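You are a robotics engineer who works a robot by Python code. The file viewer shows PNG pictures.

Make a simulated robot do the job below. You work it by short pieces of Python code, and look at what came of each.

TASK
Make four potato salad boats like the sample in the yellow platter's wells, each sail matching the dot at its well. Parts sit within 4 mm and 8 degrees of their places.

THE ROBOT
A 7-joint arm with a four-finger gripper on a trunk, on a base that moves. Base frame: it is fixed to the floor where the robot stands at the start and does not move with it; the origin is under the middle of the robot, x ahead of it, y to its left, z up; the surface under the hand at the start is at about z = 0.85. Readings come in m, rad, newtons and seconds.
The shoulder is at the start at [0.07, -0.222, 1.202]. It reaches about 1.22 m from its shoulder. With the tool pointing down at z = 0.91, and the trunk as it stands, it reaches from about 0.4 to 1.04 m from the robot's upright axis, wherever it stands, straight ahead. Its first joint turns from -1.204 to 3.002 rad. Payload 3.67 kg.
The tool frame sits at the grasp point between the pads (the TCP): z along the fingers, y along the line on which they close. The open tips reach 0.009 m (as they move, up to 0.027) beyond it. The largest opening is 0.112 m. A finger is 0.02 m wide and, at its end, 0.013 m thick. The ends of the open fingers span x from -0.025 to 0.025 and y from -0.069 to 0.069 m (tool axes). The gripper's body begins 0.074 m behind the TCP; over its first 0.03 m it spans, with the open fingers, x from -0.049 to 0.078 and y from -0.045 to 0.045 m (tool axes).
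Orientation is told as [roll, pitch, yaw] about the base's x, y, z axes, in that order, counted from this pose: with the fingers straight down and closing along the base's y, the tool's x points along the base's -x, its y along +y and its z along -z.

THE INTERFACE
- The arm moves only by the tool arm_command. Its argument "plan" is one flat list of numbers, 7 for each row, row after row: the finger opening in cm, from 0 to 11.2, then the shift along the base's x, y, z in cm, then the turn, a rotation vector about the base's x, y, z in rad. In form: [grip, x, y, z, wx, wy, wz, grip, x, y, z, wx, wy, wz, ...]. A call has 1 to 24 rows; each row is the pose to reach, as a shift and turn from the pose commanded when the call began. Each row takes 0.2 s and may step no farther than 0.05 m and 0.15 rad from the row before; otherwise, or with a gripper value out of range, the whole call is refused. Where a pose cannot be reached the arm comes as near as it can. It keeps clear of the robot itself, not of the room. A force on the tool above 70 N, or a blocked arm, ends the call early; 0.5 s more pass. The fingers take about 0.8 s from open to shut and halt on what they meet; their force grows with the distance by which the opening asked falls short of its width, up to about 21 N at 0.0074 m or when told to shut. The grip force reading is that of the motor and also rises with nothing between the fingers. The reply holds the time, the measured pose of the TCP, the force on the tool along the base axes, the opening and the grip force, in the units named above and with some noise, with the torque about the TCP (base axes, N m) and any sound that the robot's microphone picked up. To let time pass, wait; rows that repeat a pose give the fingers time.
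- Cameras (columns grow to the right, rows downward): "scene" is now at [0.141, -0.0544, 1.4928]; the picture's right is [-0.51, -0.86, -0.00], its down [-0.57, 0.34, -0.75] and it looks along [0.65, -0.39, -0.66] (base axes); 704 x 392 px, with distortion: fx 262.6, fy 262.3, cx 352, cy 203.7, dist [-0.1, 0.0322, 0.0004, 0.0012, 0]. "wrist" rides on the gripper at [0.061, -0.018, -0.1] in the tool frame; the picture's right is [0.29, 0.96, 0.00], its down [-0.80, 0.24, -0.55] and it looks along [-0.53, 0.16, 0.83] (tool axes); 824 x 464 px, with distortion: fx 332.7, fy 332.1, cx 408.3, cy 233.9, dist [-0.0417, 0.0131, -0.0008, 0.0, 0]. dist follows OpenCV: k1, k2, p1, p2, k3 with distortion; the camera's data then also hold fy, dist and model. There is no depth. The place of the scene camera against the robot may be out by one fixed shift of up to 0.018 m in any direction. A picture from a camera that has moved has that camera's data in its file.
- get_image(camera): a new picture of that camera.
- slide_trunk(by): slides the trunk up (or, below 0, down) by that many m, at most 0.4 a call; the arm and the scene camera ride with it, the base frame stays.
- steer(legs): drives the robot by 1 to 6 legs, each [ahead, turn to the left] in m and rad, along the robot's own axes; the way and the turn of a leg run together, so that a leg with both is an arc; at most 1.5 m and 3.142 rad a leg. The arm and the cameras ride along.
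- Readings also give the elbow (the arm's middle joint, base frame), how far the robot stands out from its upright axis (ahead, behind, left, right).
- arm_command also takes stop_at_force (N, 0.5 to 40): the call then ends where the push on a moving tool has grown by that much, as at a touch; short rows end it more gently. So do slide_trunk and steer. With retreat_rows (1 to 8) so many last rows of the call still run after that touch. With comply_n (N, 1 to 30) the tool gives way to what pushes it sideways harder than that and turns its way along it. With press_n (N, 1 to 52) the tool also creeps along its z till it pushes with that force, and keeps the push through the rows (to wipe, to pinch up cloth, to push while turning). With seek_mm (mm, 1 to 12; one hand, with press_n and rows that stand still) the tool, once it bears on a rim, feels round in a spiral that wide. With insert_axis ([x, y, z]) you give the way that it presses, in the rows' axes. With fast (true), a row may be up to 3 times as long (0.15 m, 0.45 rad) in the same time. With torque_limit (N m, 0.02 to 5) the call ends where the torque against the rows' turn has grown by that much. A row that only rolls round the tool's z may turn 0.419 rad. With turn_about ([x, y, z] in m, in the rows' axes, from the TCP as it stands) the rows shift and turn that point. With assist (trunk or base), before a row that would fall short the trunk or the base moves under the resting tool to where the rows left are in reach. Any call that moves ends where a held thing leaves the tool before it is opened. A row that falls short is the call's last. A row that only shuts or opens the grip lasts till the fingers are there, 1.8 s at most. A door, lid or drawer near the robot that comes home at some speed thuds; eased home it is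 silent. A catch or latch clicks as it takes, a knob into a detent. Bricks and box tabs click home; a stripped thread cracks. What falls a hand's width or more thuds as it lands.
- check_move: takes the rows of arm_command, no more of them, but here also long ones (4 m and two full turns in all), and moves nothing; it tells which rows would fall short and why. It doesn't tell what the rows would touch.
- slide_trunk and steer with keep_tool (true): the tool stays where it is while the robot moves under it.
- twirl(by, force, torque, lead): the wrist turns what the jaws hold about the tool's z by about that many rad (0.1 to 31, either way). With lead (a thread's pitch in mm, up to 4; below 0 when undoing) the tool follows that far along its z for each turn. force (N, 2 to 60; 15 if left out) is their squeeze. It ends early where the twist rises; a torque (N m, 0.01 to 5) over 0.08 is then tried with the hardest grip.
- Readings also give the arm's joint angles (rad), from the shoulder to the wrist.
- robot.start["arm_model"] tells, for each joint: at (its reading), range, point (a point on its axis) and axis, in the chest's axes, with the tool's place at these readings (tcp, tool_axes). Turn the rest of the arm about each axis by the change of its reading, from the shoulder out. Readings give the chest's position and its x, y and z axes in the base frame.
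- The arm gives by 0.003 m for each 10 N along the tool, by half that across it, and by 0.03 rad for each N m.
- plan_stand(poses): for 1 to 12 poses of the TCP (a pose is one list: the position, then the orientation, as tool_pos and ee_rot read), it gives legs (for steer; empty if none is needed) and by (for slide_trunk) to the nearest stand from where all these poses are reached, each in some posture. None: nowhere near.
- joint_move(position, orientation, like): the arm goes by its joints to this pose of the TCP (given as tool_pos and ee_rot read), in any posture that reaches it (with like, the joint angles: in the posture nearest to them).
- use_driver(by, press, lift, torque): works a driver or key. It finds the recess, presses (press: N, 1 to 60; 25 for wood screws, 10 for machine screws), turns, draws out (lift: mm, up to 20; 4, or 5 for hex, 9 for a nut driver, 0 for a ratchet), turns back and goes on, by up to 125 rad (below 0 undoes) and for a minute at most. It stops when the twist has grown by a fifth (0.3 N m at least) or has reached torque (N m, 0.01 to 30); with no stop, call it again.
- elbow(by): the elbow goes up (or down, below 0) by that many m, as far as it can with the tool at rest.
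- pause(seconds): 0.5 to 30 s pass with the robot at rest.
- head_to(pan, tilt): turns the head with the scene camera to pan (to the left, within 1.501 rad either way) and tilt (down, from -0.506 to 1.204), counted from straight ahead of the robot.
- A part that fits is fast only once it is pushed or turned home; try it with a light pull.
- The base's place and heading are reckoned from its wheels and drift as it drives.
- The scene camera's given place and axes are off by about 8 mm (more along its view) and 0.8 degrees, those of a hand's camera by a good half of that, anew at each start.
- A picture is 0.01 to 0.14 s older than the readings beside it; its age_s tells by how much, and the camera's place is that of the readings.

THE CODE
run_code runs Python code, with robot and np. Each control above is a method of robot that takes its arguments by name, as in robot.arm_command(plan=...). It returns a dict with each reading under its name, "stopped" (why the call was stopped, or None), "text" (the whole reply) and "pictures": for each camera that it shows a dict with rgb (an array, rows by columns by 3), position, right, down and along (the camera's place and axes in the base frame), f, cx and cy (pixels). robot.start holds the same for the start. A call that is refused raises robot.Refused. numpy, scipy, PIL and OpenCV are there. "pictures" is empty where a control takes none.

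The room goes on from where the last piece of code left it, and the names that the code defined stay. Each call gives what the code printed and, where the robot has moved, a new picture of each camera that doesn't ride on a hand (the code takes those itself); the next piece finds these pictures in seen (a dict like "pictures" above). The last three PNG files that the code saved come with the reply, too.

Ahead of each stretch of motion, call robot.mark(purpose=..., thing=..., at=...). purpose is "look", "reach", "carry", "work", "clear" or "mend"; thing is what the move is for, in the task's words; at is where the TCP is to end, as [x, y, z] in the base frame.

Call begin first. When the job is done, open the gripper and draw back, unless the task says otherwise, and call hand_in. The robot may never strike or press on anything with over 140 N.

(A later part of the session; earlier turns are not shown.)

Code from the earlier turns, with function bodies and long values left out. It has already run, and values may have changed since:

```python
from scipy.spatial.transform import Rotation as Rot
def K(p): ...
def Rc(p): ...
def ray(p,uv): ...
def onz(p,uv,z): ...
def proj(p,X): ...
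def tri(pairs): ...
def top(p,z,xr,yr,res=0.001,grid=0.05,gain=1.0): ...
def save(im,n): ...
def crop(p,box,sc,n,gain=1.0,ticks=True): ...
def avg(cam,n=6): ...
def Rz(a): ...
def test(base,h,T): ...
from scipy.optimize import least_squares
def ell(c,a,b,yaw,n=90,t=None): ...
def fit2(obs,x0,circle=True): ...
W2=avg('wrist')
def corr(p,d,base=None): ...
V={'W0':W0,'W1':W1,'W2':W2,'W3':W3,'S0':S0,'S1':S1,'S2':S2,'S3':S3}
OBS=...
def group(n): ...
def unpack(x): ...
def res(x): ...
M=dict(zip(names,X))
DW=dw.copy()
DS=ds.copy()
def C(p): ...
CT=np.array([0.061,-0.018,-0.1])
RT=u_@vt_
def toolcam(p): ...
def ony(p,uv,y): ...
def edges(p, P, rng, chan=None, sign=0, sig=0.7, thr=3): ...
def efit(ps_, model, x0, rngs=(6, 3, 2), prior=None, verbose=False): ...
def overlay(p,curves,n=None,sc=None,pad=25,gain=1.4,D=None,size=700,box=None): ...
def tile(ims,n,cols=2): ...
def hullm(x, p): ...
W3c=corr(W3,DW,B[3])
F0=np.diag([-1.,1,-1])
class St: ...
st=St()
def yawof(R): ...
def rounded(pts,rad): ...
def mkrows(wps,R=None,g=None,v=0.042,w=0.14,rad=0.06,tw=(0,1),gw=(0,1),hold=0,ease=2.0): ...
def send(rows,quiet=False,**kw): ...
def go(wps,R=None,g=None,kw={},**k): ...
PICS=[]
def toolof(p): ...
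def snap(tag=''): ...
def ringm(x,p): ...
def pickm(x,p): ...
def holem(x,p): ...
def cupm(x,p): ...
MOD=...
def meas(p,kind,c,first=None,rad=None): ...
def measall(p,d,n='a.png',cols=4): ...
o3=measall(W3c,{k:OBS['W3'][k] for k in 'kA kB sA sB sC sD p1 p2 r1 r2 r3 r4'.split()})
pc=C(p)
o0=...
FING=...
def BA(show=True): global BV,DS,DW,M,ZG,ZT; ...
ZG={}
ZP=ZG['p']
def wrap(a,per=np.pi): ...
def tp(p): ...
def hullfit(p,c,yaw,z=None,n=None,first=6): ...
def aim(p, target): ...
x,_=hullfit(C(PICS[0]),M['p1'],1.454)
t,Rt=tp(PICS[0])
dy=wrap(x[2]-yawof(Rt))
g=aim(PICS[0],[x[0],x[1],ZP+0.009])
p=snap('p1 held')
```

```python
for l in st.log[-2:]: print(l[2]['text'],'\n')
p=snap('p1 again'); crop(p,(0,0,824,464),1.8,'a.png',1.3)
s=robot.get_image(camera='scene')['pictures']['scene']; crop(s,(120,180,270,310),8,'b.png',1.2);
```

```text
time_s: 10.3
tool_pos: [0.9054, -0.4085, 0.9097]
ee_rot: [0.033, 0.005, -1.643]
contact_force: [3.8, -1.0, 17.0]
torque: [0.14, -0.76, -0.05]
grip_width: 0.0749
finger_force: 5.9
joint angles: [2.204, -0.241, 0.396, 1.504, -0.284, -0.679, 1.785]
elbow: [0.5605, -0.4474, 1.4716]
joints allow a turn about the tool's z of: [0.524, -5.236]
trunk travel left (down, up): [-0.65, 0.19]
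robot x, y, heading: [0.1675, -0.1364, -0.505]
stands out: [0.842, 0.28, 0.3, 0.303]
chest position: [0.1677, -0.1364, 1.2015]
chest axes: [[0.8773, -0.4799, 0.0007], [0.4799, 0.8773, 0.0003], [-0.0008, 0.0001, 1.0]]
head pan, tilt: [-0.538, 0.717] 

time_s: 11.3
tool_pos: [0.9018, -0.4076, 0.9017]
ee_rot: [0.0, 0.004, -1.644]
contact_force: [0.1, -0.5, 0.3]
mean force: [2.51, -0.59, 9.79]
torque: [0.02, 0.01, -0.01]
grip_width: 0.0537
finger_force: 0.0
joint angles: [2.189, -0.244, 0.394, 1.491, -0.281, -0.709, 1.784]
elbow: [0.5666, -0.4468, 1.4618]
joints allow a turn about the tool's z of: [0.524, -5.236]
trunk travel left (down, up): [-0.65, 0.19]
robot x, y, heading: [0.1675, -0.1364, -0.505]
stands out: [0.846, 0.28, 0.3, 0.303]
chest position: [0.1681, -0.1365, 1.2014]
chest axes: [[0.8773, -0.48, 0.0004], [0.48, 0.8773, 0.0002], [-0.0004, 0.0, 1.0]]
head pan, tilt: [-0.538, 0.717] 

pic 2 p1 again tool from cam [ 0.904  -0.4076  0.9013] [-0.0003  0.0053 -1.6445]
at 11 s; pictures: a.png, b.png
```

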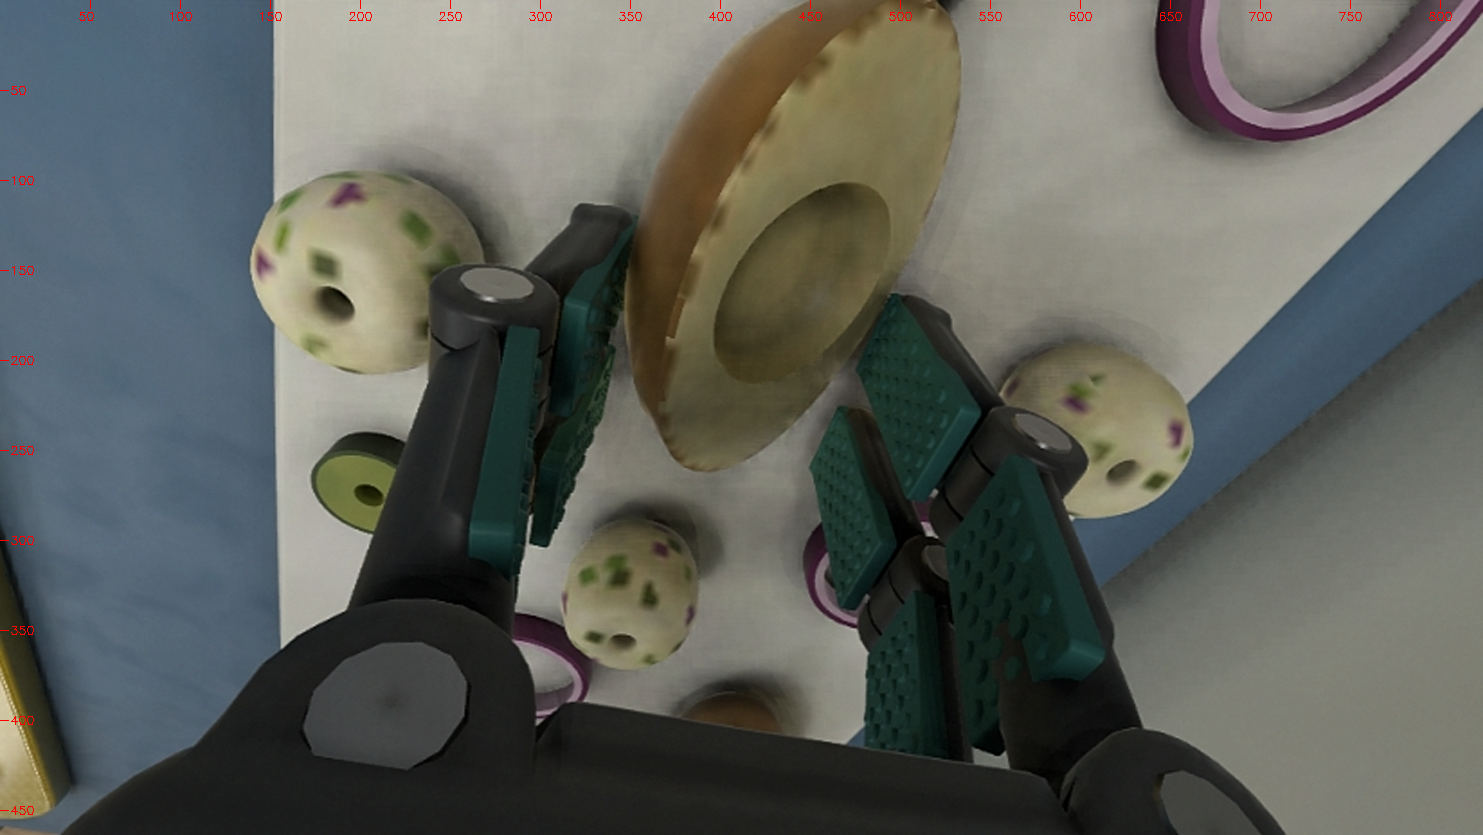

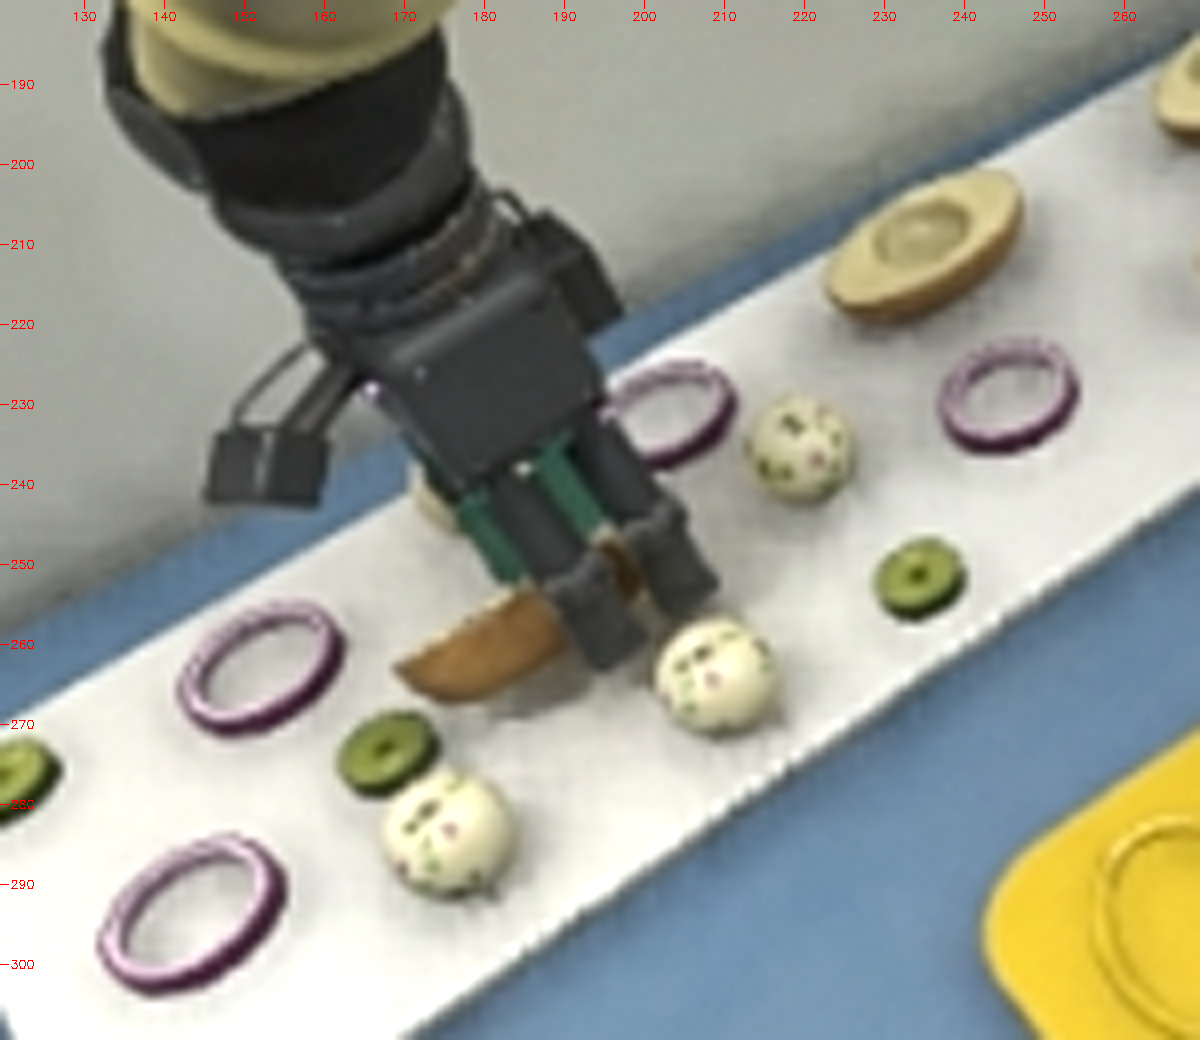

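```python
pc=C(PICS[2])
for k,uv in dict(sA=(186,168),sC=(346,356),sD=(623.5,262),kA=(205,273.5)).items(): print(k,onz(pc,uv,M[k][2]),M[k])
def ell3(c,R,a,b,n=80):
    t=np.linspace(0,2*np.pi,n,endpoint=False); return np.array(c)+np.c_[a*np.cos(t),b*np.sin(t),0*t]@R.T
def hull6(x,p):
    R=Rz(x[5])@Rot.from_euler('xy',x[3:5]).as_matrix()
    return [(ell3(x[:3],R,x[6],x[7]),None,0,None),(ell3(x[:3],R,0.0208,0.0208,60),None,0,None)]
cup=np.array([(397,180),(403,205),(420,212),(450,203),(480,170),(494,130),(487,108),(470,102),(440,112),(410,145)])
rim=np.array([(393,261),(375,250),(368,225),(372,185),(385,140),(410,95),(440,50),(480,12),(520,0),(533,30),(528,75),(505,135),(465,205),(430,247)])
def f(x):
    R=Rz(x[5])@Rot.from_euler('xy',x[3:5]).as_matrix(); out=[]
    for uv,a,b in ((cup,.0208,.0208),(rim,.0468,.0289)):
        d=ray(pc,uv); n=R[:,2]; t=((x[:3]-pc['position'])@n)/(d@n); Q=(pc['position']+d*t[:,None]-x[:3])@R
        out+=list((np.hypot(Q[:,0]/a,Q[:,1]/b)-1)*(a+b)*500)
    return out
s=least_squares(f,[0.91,-0.408,0.89,0.6,0,1.49],x_scale=0.01); print(s.x,np.std(s.fun))
x,q,D=efit(pc,hull6,[*s.x,.0468,.0289],(4,3,2),prior=[1]*6+[.001,.001]); print(x,q)
a=overlay(pc,[c[0] for c in hull6(x,pc)],D=D[0],size=900)
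p0=C(PICS[0]); x0,q,D=efit(p0,hull6,[0.9041,-0.4071,0.8914,0,0,1.49,.0468,.0289],(4,3,2),prior=[1]*6+[.001,.001]); print(x0,q)
b=overlay(p0,[c[0] for c in hull6(x0,p0)],D=D[0],size=900); tile([a,b],'a.png')
print(PICS[0]['age_s'],PICS[1]['age_s'],np.abs(PICS[1]['rgb'].astype(int)-PICS[2]['rgb']).mean())
```

```text
sA [ 0.8265 -0.4015  0.898 ] [ 0.8252 -0.4022  0.898 ]
sC [ 0.8899 -0.4896  0.898 ] [ 0.8888 -0.4897  0.898 ]
sD [ 0.9912 -0.406   0.898 ] [ 0.9898 -0.4063  0.898 ]
kA [ 0.8115 -0.4747  0.8724] [ 0.8096 -0.4764  0.8724]
[ 0.9111 -0.3819  0.8957  0.7099 -0.0529  1.4625] 0.9078065456758065
[ 0.9109 -0.3816  0.8963  0.7171 -0.0878  1.472   0.0469  0.03  ] (135, 0.26)
[ 0.9041 -0.4067  0.8928  0.0004 -0.0337  1.4759  0.047   0.0288] (148, 0.17)
0.098 0.085 4.1570913193282
at 11 s; pictures: a.png
```

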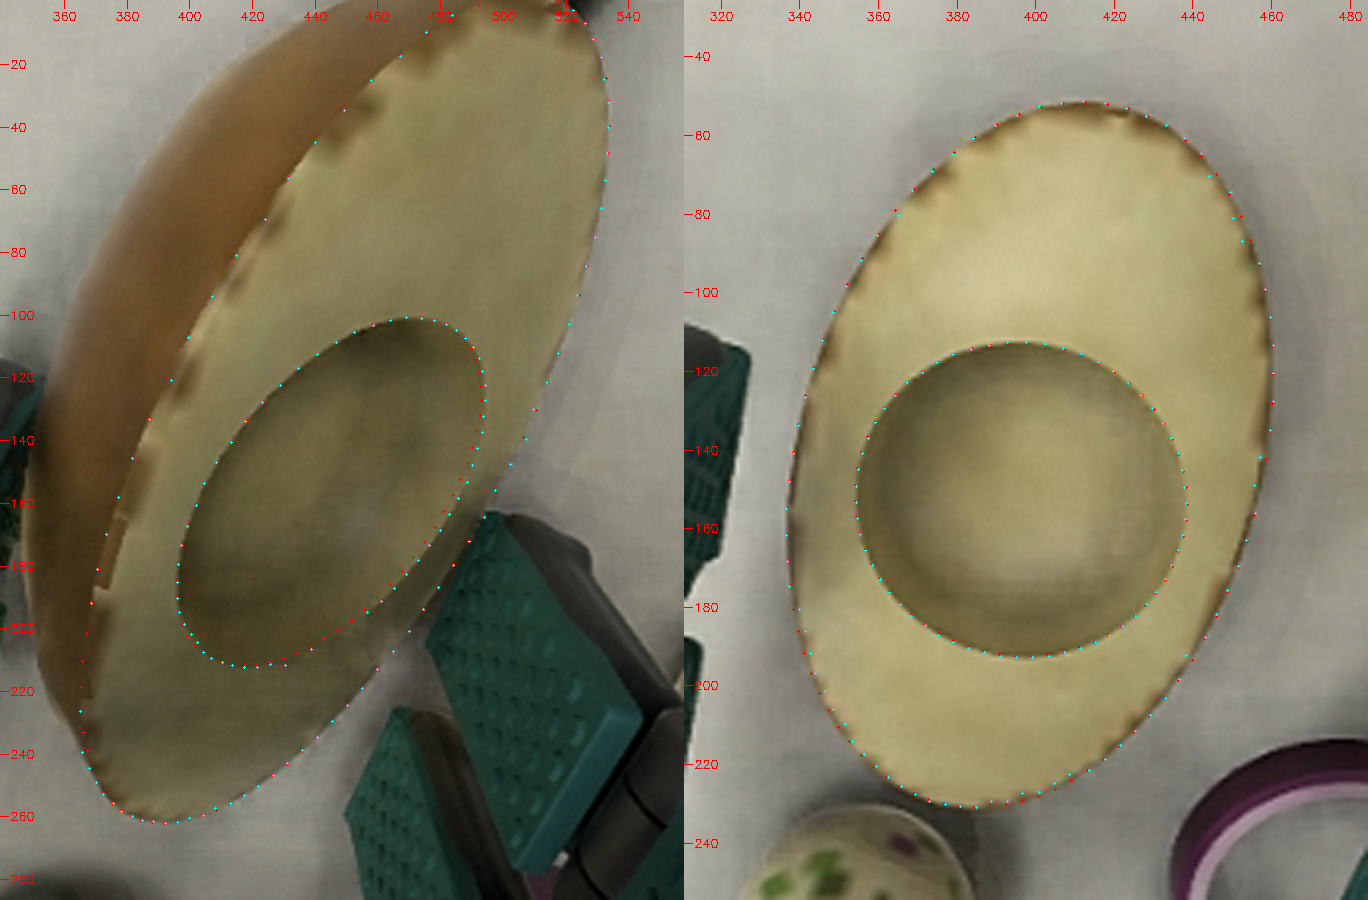

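```python
robot.mark(purpose='mend',thing='potato half',at=[0.892,-0.39,0.945])
rows=[[6.2,-0.15,0,0.25,0,0,0],[7.2,-0.35,0,0.7,0,0,0],[7.4,-0.5,0,1.3,0,0,0],[7.6,-0.6,0,1.9,0,0,0],[7.8,-0.75,0.1,2.5,0,0,0],[8.0,-0.9,0.4,3.1,0,0,0],[8.0,-1.1,1.0,3.7,0,0,0],[8.0,-1.3,1.7,4.1,0,0,0],[8.0,-1.4,2.2,4.3,0,0,0],[8.0,-1.4,2.2,4.3,0,0,0]]
r=send(rows,stop_at_force=4)
p=snap('p1 re'); crop(p,(0,0,824,464),1.8,'a.png',1.3);
```

```text
t 14.1 n 10 cmd [ 0.8879 -0.3875  0.9446] -1.644 got [0.8903, -0.3855, 0.9448] [0.003, -0.004, -1.644] F [0.0, -0.2, -0.7] w 0.0797 0.1  []
pic 3 p1 re tool from cam [ 0.8903 -0.3858  0.9441] [ 0.0021 -0.004  -1.6448]
at 14 s; pictures: scene, a.png
```

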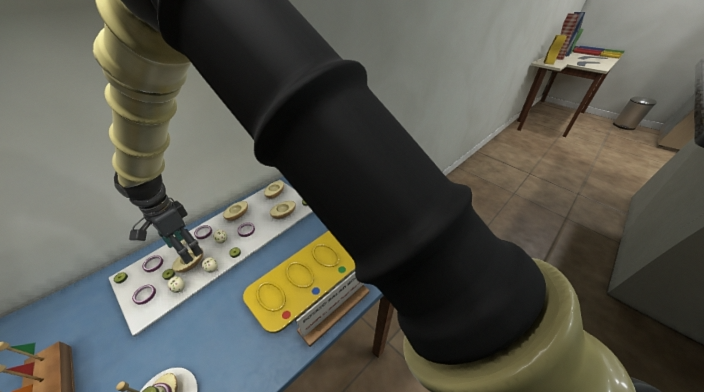

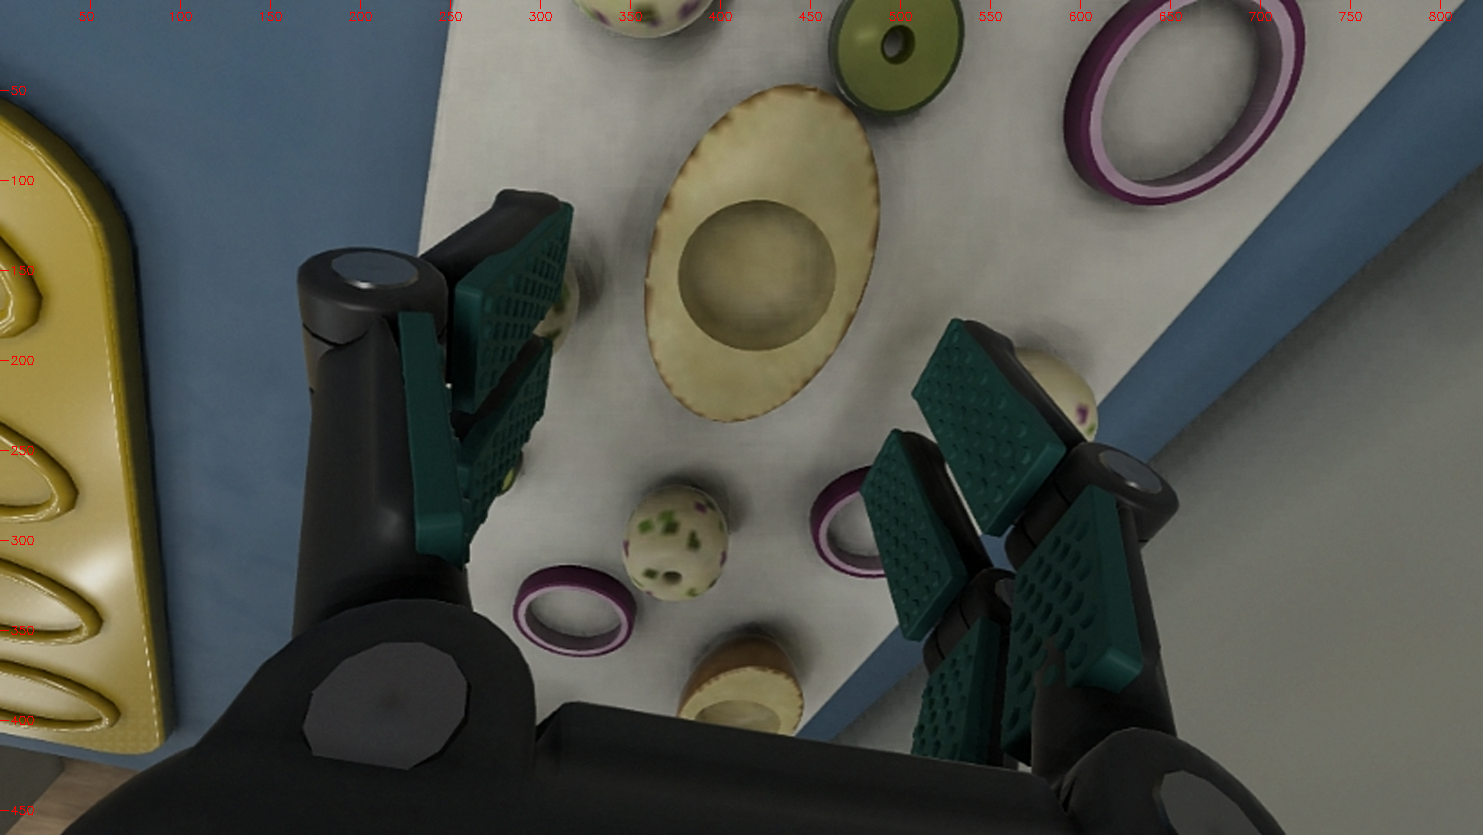

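```python
pc=C(PICS[3])
o=measall(pc,dict(r1=None,r3=None,kB=None,sC=None,r2=None),'b.png')
c=onz(pc,(420,153),ZP); x,_=hullfit(pc,c,1.45,n='a.png')
t,Rt=tp(PICS[3]); dy=wrap(x[2]-yawof(Rt)); print(dy,t)
for k in ('sA','sD','sB'): print(k,M[k]-x[[0,1,6]])
```

```text
r1 [ 0.8525 -0.5589  0.8722  0.0246] (74, 0.05)
r3 [ 0.9926 -0.3122  0.872   0.0246] (61, 0.1)
kB [ 0.9138 -0.3181  0.8724  0.0158] (23, 0.21)
sC [ 0.8895 -0.4892  0.898   0.0033] (28, 0.24)
r2 [ 0.9681 -0.4756  0.872   0.0241] (47, 0.14)
hull [ 0.8936 -0.3772  1.5152  0.0469  0.0289  0.0208  0.8914] (156, 0.16)
0.01841237911386351 [ 0.8903 -0.3858  0.9441]
sA [-0.0685 -0.025   0.0065]
sD [ 0.0962 -0.0291  0.0066]
sB [-0.0423  0.0663  0.0066]
at 14 s; pictures: b.png, a.png
```

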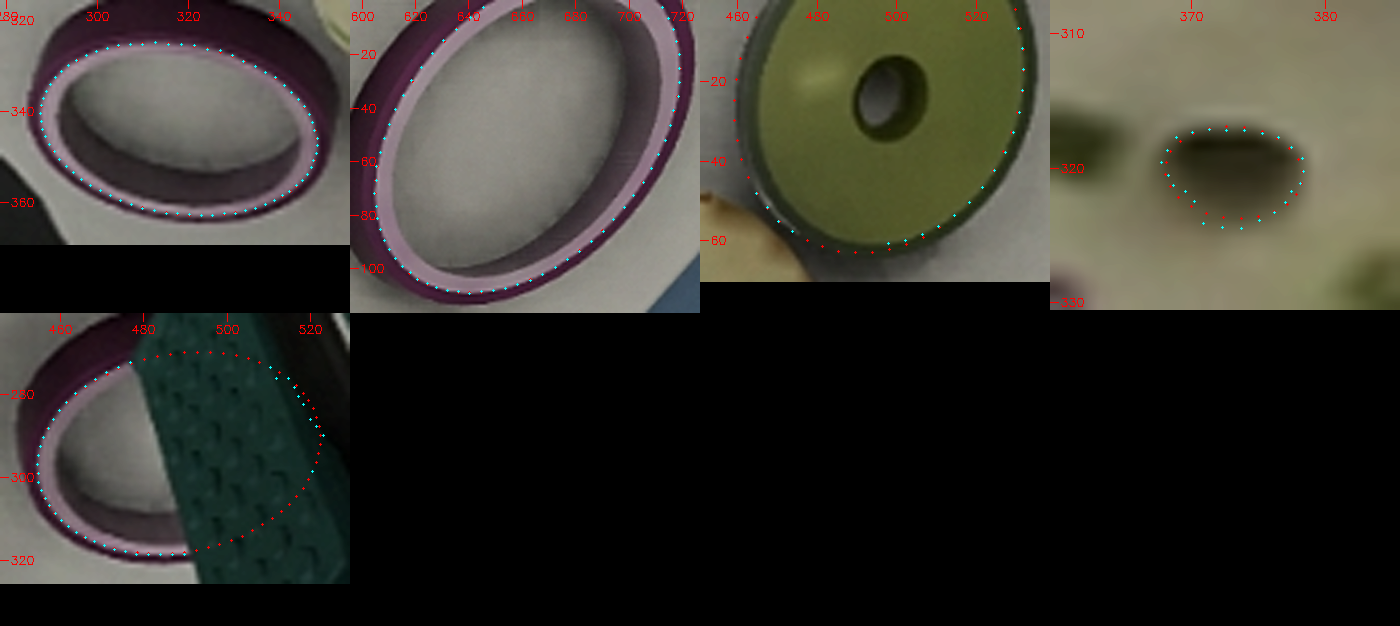

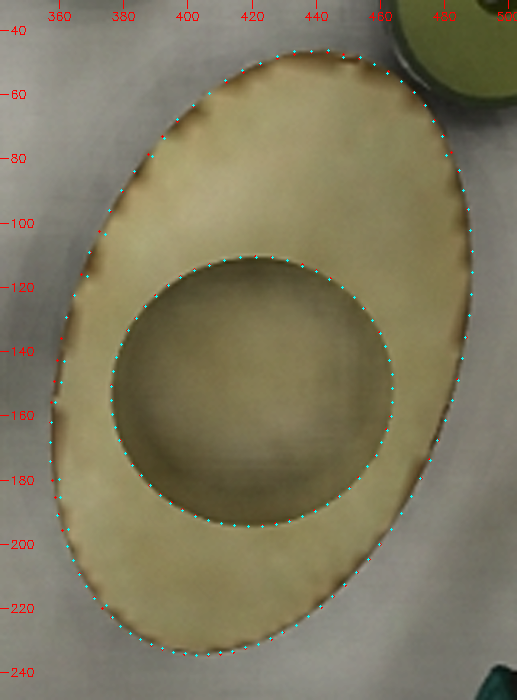

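```python
st.p=st.p+np.array([0.0023,0.0019,-0.0004])
c=M['p2']
robot.mark(purpose='reach',thing='potato half',at=[c[0],c[1],ZP+0.009])
go([[0.915,-0.49,0.965],[c[0],c[1],ZP+0.05]],1.58-np.pi,8.4,rad=0.1,v=0.035)
p=snap('p2 hover'); pc=C(p)
x,_=hullfit(pc,c,1.57,n='b.png'); crop(p,(0,0,824,464),1.5,'a.png',1.3);
```

```text
t 16.3 n 9 cmd [ 0.9356 -0.5943  0.9414] -1.562 got [0.9357, -0.595, 0.9413] [-0.002, 0.002, -1.561] F [-0.1, -0.8, -0.5] w 0.0834 0.0  []
pic 4 p2 hover tool from cam [ 0.9368 -0.5948  0.941 ] [-0.001   0.0032 -1.5636]
hull [ 0.9372 -0.5919  1.5026  0.0472  0.029   0.0208  0.8914] (156, 0.19)
at 16 s; pictures: scene, b.png, a.png
```

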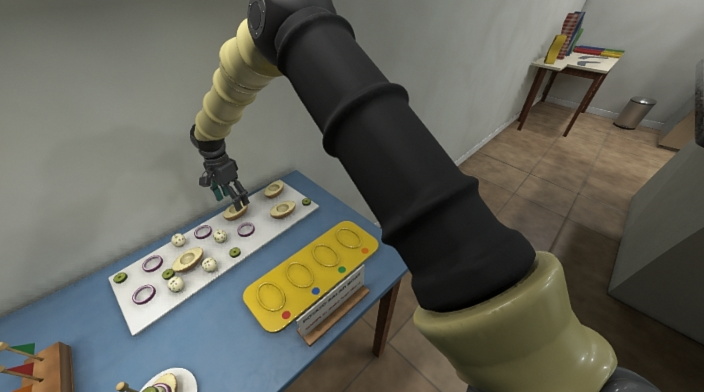

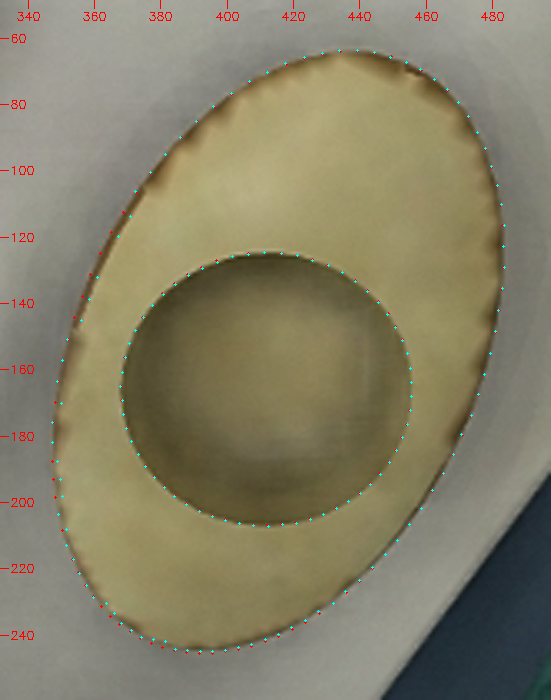

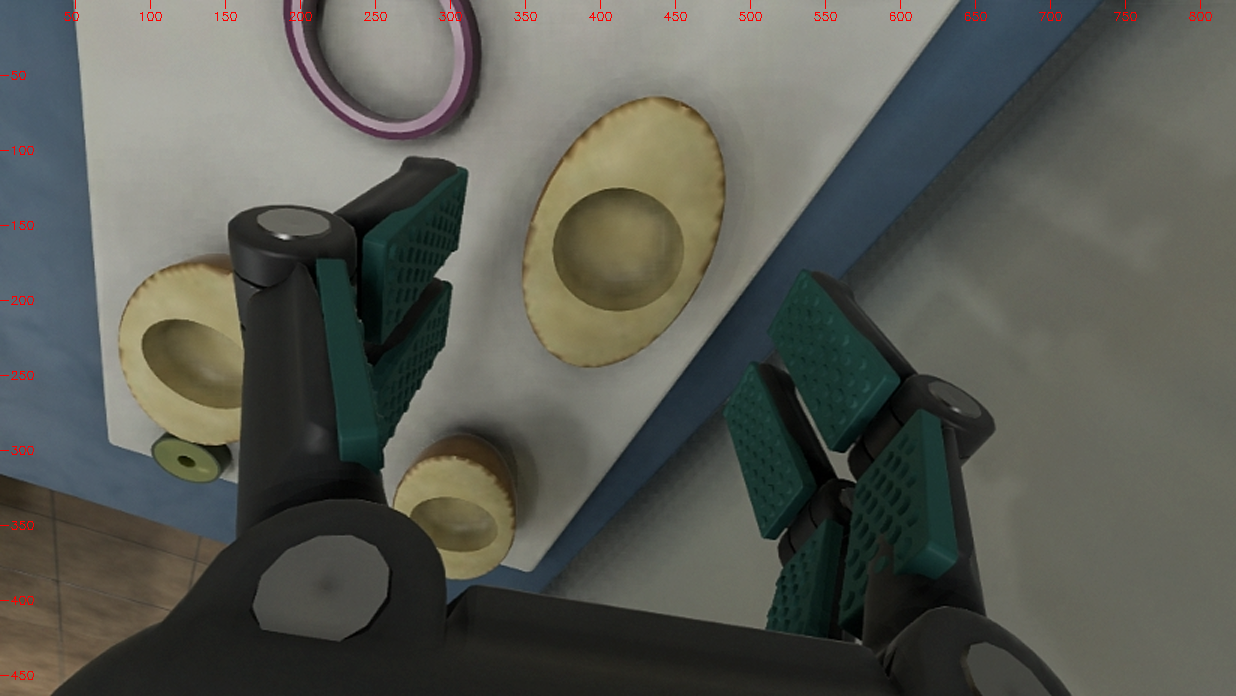

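```python
def descend(p,target,yaw=None,g=None,f=3,v=0.012):
    gp=aim(p,target); d=st.p[2]-gp[2]
    mid=[gp[0],gp[1],st.p[2]-0.3*d]
    return go([mid,gp],yaw,g,v=v,tw=(0,.5),rad=0.006,ease=1.0,kw=dict(stop_at_force=f))
t,Rt=tp(p); dy=wrap(x[2]-yawof(Rt))
r=descend(p,[x[0],x[1],ZP+0.009],yawof(st.R)+dy)
if not r['stopped']:
    r=send([[5.3,0,0,0,0,0,0]])
p=snap('p2 held'); crop(p,(0,0,824,464),1.5,'a.png',1.3);
```

```text
t 18.4 n 5 cmd [ 0.9359 -0.5914  0.9009] -1.637 got [0.9362, -0.5929, 0.9005] [-0.001, 0.002, -1.637] F [0.4, -0.4, -0.3] w 0.0834 0.0  []
t 19.4 n 1 cmd [ 0.9359 -0.5914  0.9009] -1.637 got [0.9364, -0.5932, 0.9002] [-0.001, 0.002, -1.637] F [0.1, -0.7, 0.3] w 0.0564 6.8  []
pic 5 p2 held tool from cam [ 0.9352 -0.5914  0.9009] [-0.0021  0.0022 -1.6389]
at 19 s; pictures: scene, a.png
```

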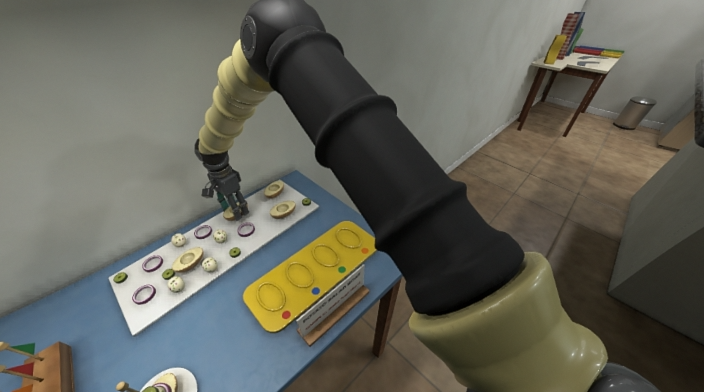

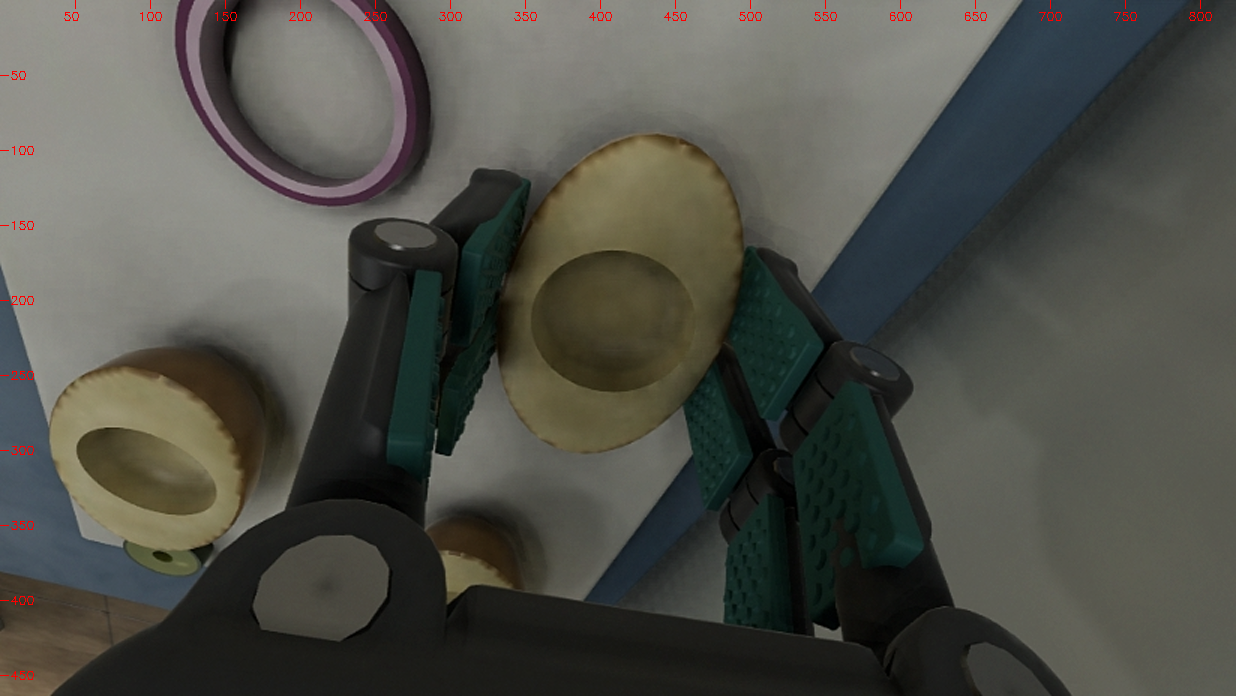

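```python
def intool(p): 
    q=toolcam(p)
    # flip to a z-up frame that rides with the tool (x ahead at yaw 0)
    q['position']=F0@q['position']
    for k in ('right','down','along'): q[k]=F0@q[k]
    return q
def heldhull(p,n=None):
    q=intool(p)
    def m(x,p):
        R=Rz(x[5])@Rot.from_euler('xy',x[3:5]).as_matrix()
        return [(ell3(x[:3],R,.0470,.0289),None,0,None),(ell3(x[:3],R,0.0208,0.0208,60),[.5,.5,0],1,None)]
    x,qq,D=efit(q,m,[0,0,-0.0095,0,0,0],(10,6,4,3,2),prior=[1,1,.01,.2,.2,1]); print('held',x,qq)
    return x,overlay(q,[c[0] for c in m(x,q)],n,D=D[0])
hx,a=heldhull(PICS[5])
W2c=corr(W2,DW,BV['2'])
def wellm(x,p): return [(ell([x[0],x[1],x[6]],x[3]+x[5],x[4]+x[5],x[2]),[.5,.5,0],1,None),(ell([x[0],x[1],x[6]],x[3]-x[5],x[4]-x[5],x[2]),[.5,.5,0],-1,None)]
def dotm(x,p): return [(ell(x[:3],x[3],x[3],0,40),None,0,None)]
WL={}; cur=[]
for k in ('w1','w2','w3','w4'):
    x,q,D=efit(W2c,wellm,[*M[k][:2],-0.245,0.047,0.030,0.003,ZG['w']],(3,2,1.5),prior=[1,1,1,1,1,1,1e-6]); WL[k]=x; print(k,x,q); cur+=[c[0] for c in wellm(x,0)]
for k in ('dR','dB','dG'):
    x,q,D=efit(W2c,dotm,[*M[k],0.011],(3,2,1.5),prior=[1,1,1e-6,1]); WL[k]=x; print(k,x,q); cur+=[c[0] for c in dotm(x,0)]
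overlay(W2c,cur,'b.png',size=1500); save(a,'a.png')
```

```text
held [ 0.0001 -0.0003 -0.0087 -0.0134  0.0145  0.0074] (133, 0.23)
w1 [ 0.6183 -0.4314 -0.3197  0.0441  0.0316  0.0016  0.8674] (152, 0.43)
w2 [ 0.5959 -0.5204 -0.1803  0.0442  0.0318  0.0014  0.8674] (155, 0.34)
w3 [ 0.5745 -0.6092 -0.1393  0.0464  0.0299  0.0017  0.8674] (147, 0.29)
w4 [ 0.5531 -0.6992 -0.1901  0.0471  0.029   0.002   0.8674] (148, 0.27)
dR [ 0.5544 -0.4142  0.8651  0.0109] (44, 0.06)
dB [ 0.5316 -0.5048  0.8652  0.0108] (44, 0.04)
dG [ 0.5089 -0.5955  0.8651  0.0108] (44, 0.07)
at 19 s; pictures: b.png, a.png
```

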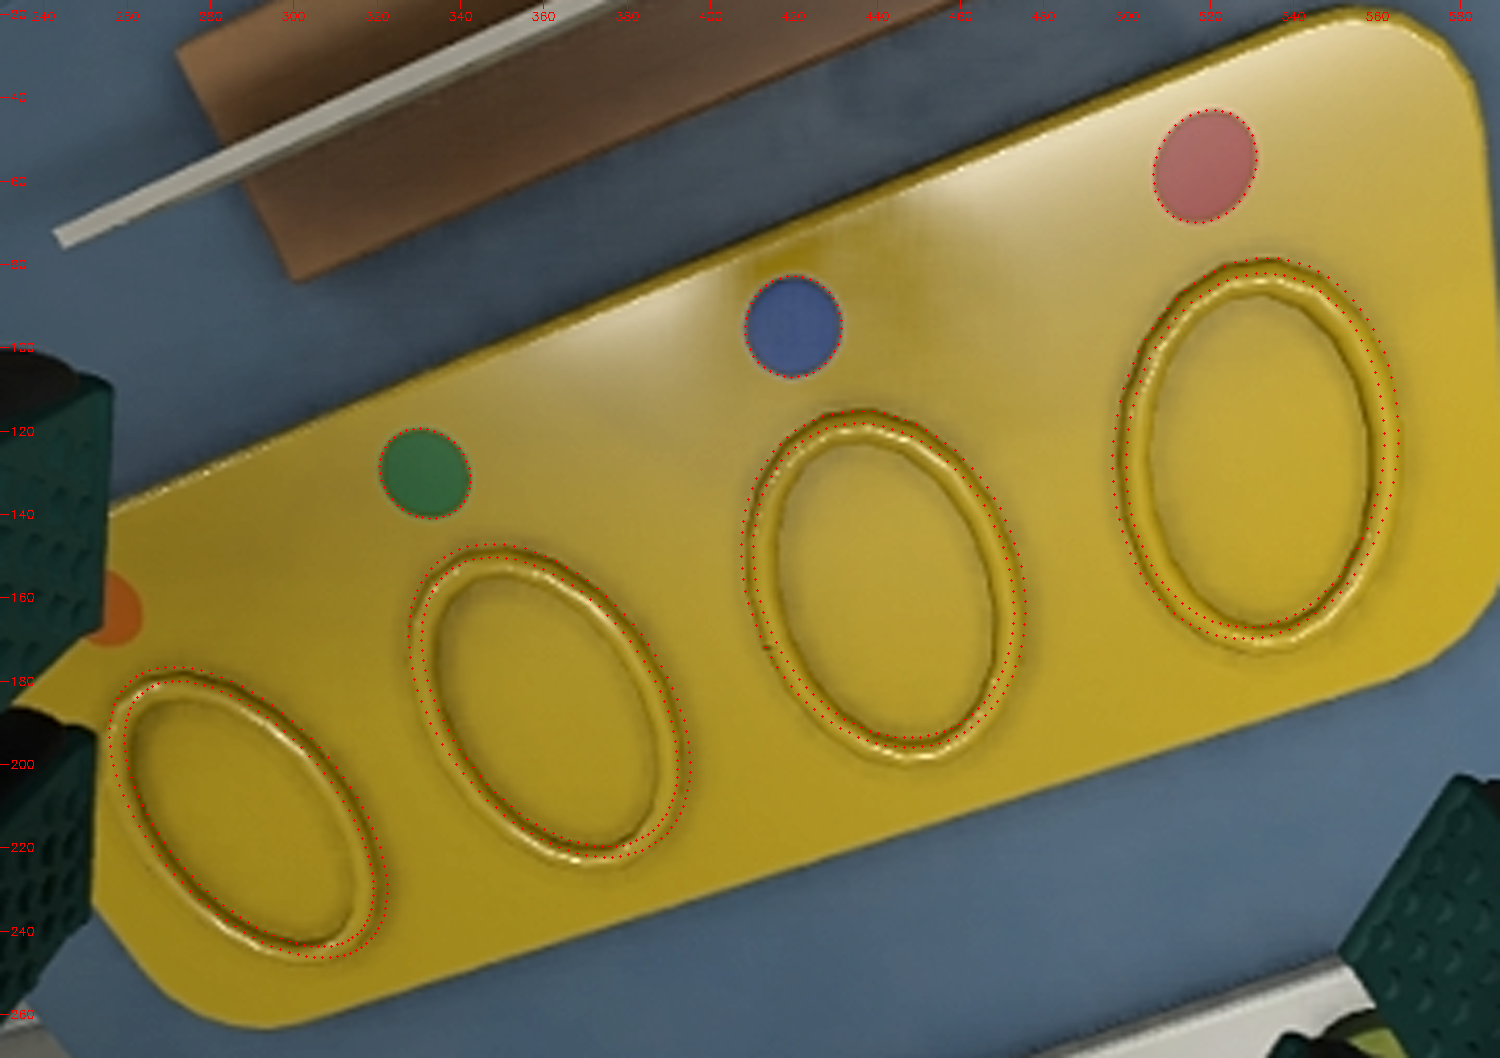

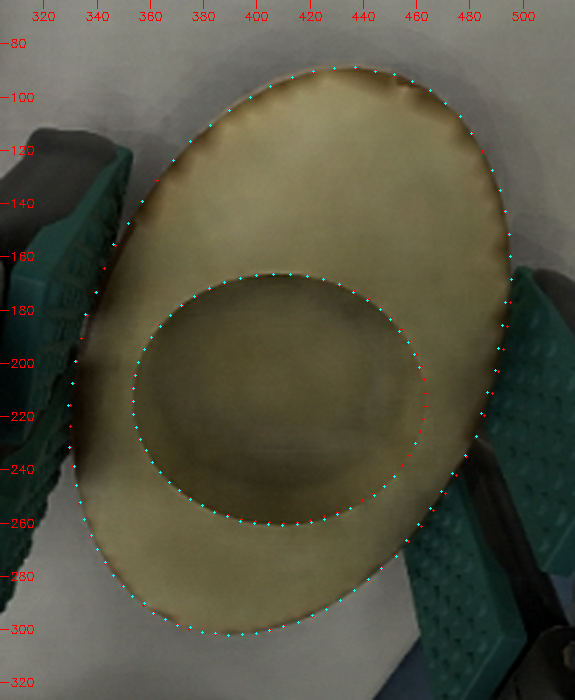

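```python
TH=-0.246; c=M['w2']
robot.mark(purpose='carry',thing='potato half',at=[c[0],c[1],0.906])
go([[st.p[0],st.p[1],0.985],[c[0],c[1],0.985],[c[0],c[1],0.935]],TH,rad=0.07,tw=(0.08,0.92),v=0.04)
p=snap('p2 over w2'); crop(p,(0,0,824,464),1.8,'a.png',1.3); hx,_=heldhull(p)
```

```text
t 22.7 n 14 cmd [ 0.5945 -0.52    0.935 ] -0.246 got [0.5936, -0.5215, 0.9354] [0.003, -0.001, -0.241] F [-0.1, -0.2, 0.6] w 0.0564 6.9  []
pic 6 p2 over w2 tool from cam [ 0.5937 -0.5209  0.9348] [ 0.0007 -0.0007 -0.2428]
held [ 0.0003 -0.0003 -0.0092 -0.0055  0.0178 -0.0018] (123, 0.29)
at 23 s; pictures: scene, a.png
```

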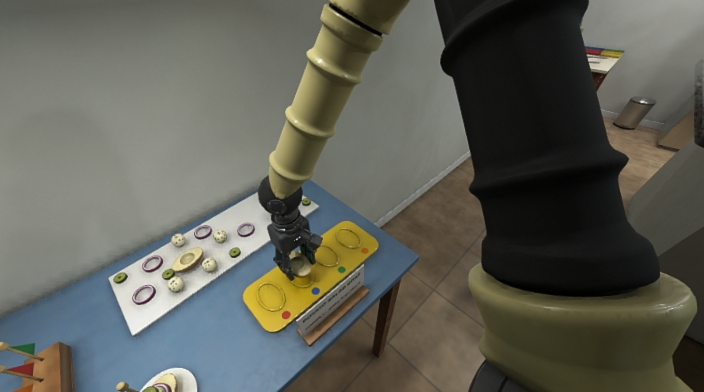

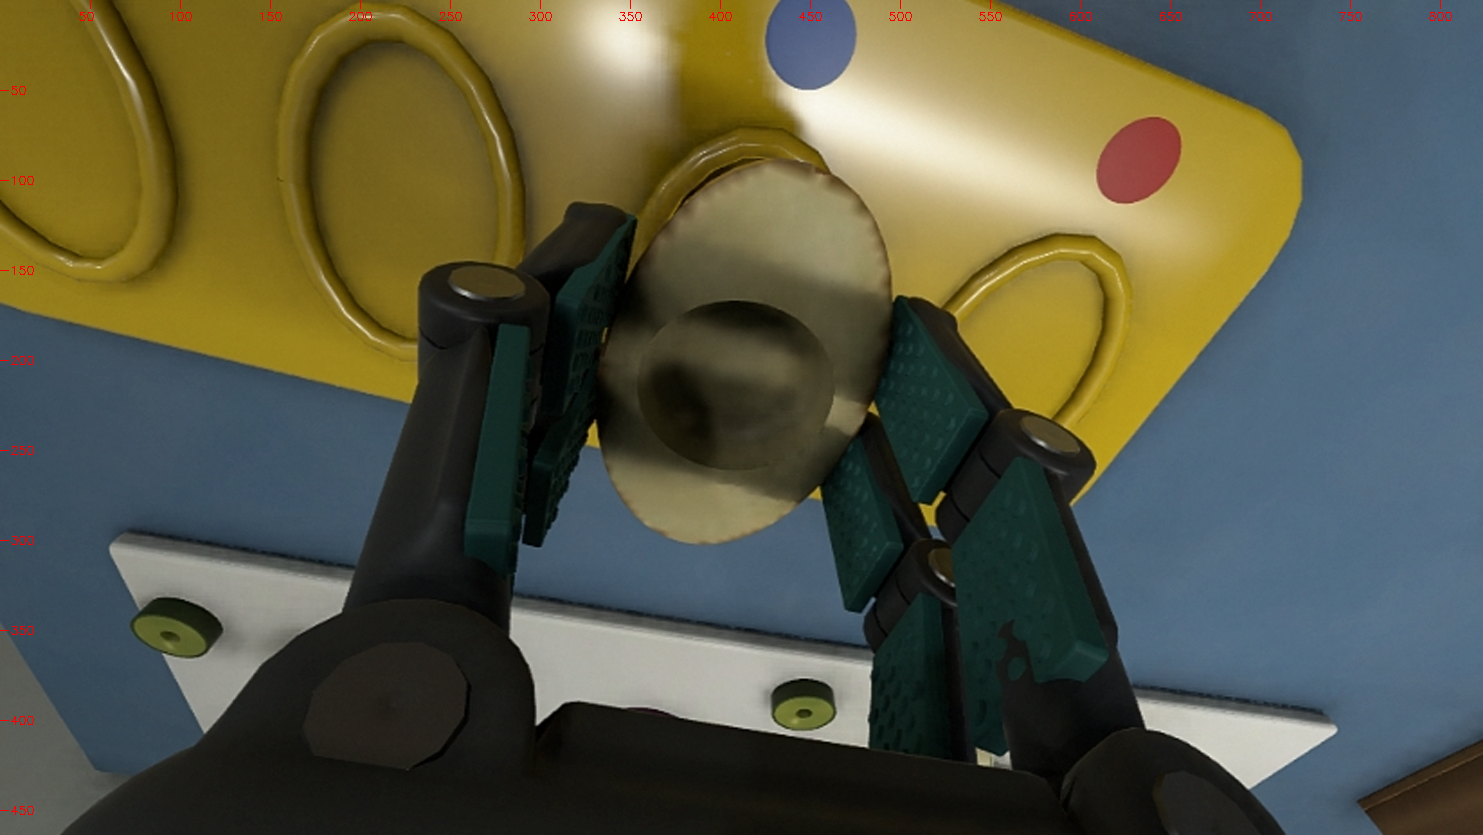

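```python
pc=C(PICS[6]); o={}
for k in ('dR','dB'):
    x,q,D=efit(pc,dotm,[*M[k],0.011],(8,4,2,1.5),prior=[1,1,1e-6,1]); print(k,x,q,M[k]); o[k]=tuple(proj(pc,x[:3]))
o.update({k:tuple(v) for k,v in measall(pc,dict(kA=(446,395.5),kD=(94,354)),'b.png').items()})
o.update(bNL=(742.5,405),bNR=(60.5,305))
V['P6']=PICS[6]; OBS['P6']=o
# add the earlier close views too
pc3=C(PICS[3]); V['P3']=PICS[3]; OBS['P3']={k:tuple(v) for k,v in measall(pc3,dict(r1=None,r3=None,sC=None),'b.png').items()}
pc4=C(PICS[4]); V['P4']=PICS[4]; OBS['P4']={k:tuple(v) for k,v in measall(pc4,dict(p2=(412,165),p4=(302,349),r1=None,kD=(124,307)),'b.png').items()}
OBS['P4'].update(bFR=(352,381.5),bNR=(72.5,294.5))
for k in ('dR','dB','dG'): OBS['W2'][k]=tuple(proj(W2c,WL[k][:3]))
BA()
pc=C(PICS[6])
im=top(pc,ZG['w'],(0.49,0.70),(-0.76,-0.38),0.00025,0.01,1.3); save(im,'a.png')
```

```text
dR [ 0.5535 -0.416   0.8651  0.0109] (44, 0.08) [ 0.5541 -0.414   0.8651]
dB [ 0.5309 -0.5065  0.8652  0.0109] (33, 0.05) [ 0.5315 -0.5047  0.8652]
kA [ 0.8098 -0.4775  0.8724  0.014 ] (54, 0.09)
kD [ 0.7674 -0.7683  0.8724  0.0144] (54, 0.1)
r1 [ 0.8525 -0.5589  0.8722  0.0246] (74, 0.05)
r3 [ 0.9926 -0.3122  0.872   0.0246] (61, 0.1)
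sC [ 0.8895 -0.4892  0.898   0.0033] (28, 0.24)
p2 [ 0.9372 -0.5919  0.8916  0.0208] (64, 0.08)
p4 [ 0.9036 -0.7469  0.8914  0.0209] (52, 0.07)
r1 [ 0.8536 -0.5572  0.8722  0.0246] (48, 0.11)
kD [ 0.7687 -0.7654  0.8724  0.0146] (54, 0.11)
DW [-0.0006 -0.002   0.0008 -0.0092 -0.0019 -0.002 ] +- [0.0002 0.0015 0.0024 0.0016 0.0014 0.0017]
DS [ 0.0033 -0.0001  0.0073 -0.0187 -0.0109 -0.0046] rms 0.6482441182602359
fing [0.0249 0.0051 0.0005 0.0063 0.0188] [0.1122, 0.0724]
{'t': 0.9767, 'b': 0.8617, 's': 0.8979, 'w': 0.8678, 'p': 0.8914, 'r': 0.872, 'h': 0.8893, 'k': 0.8718, 'sg': 0.9559, 'd': 0.8644}
0 [-0.0041 -0.0119  0.0006  0.0006  0.0006 -0.0065]
1 [-0.0051 -0.004   0.0007  0.0002 -0.0005 -0.0023]
2 [ 0.0017  0.0022 -0.0006 -0.0002  0.0004  0.0075]
3 [-0.0001  0.0021  0.0001 -0.0009 -0.0003  0.    ]
P0 [ 0.0006 -0.0002 -0.0001  0.0001 -0.0003  0.0007]
P3 [-0. -0. -0. -0.  0. -0.]
P4 [-0.0007 -0.0009 -0.0002  0.0002  0.0002  0.0001]
P6 [ 0.0003  0.0002 -0.      0.0001 -0.     -0.    ]
at 23 s; pictures: b.png, a.png
```

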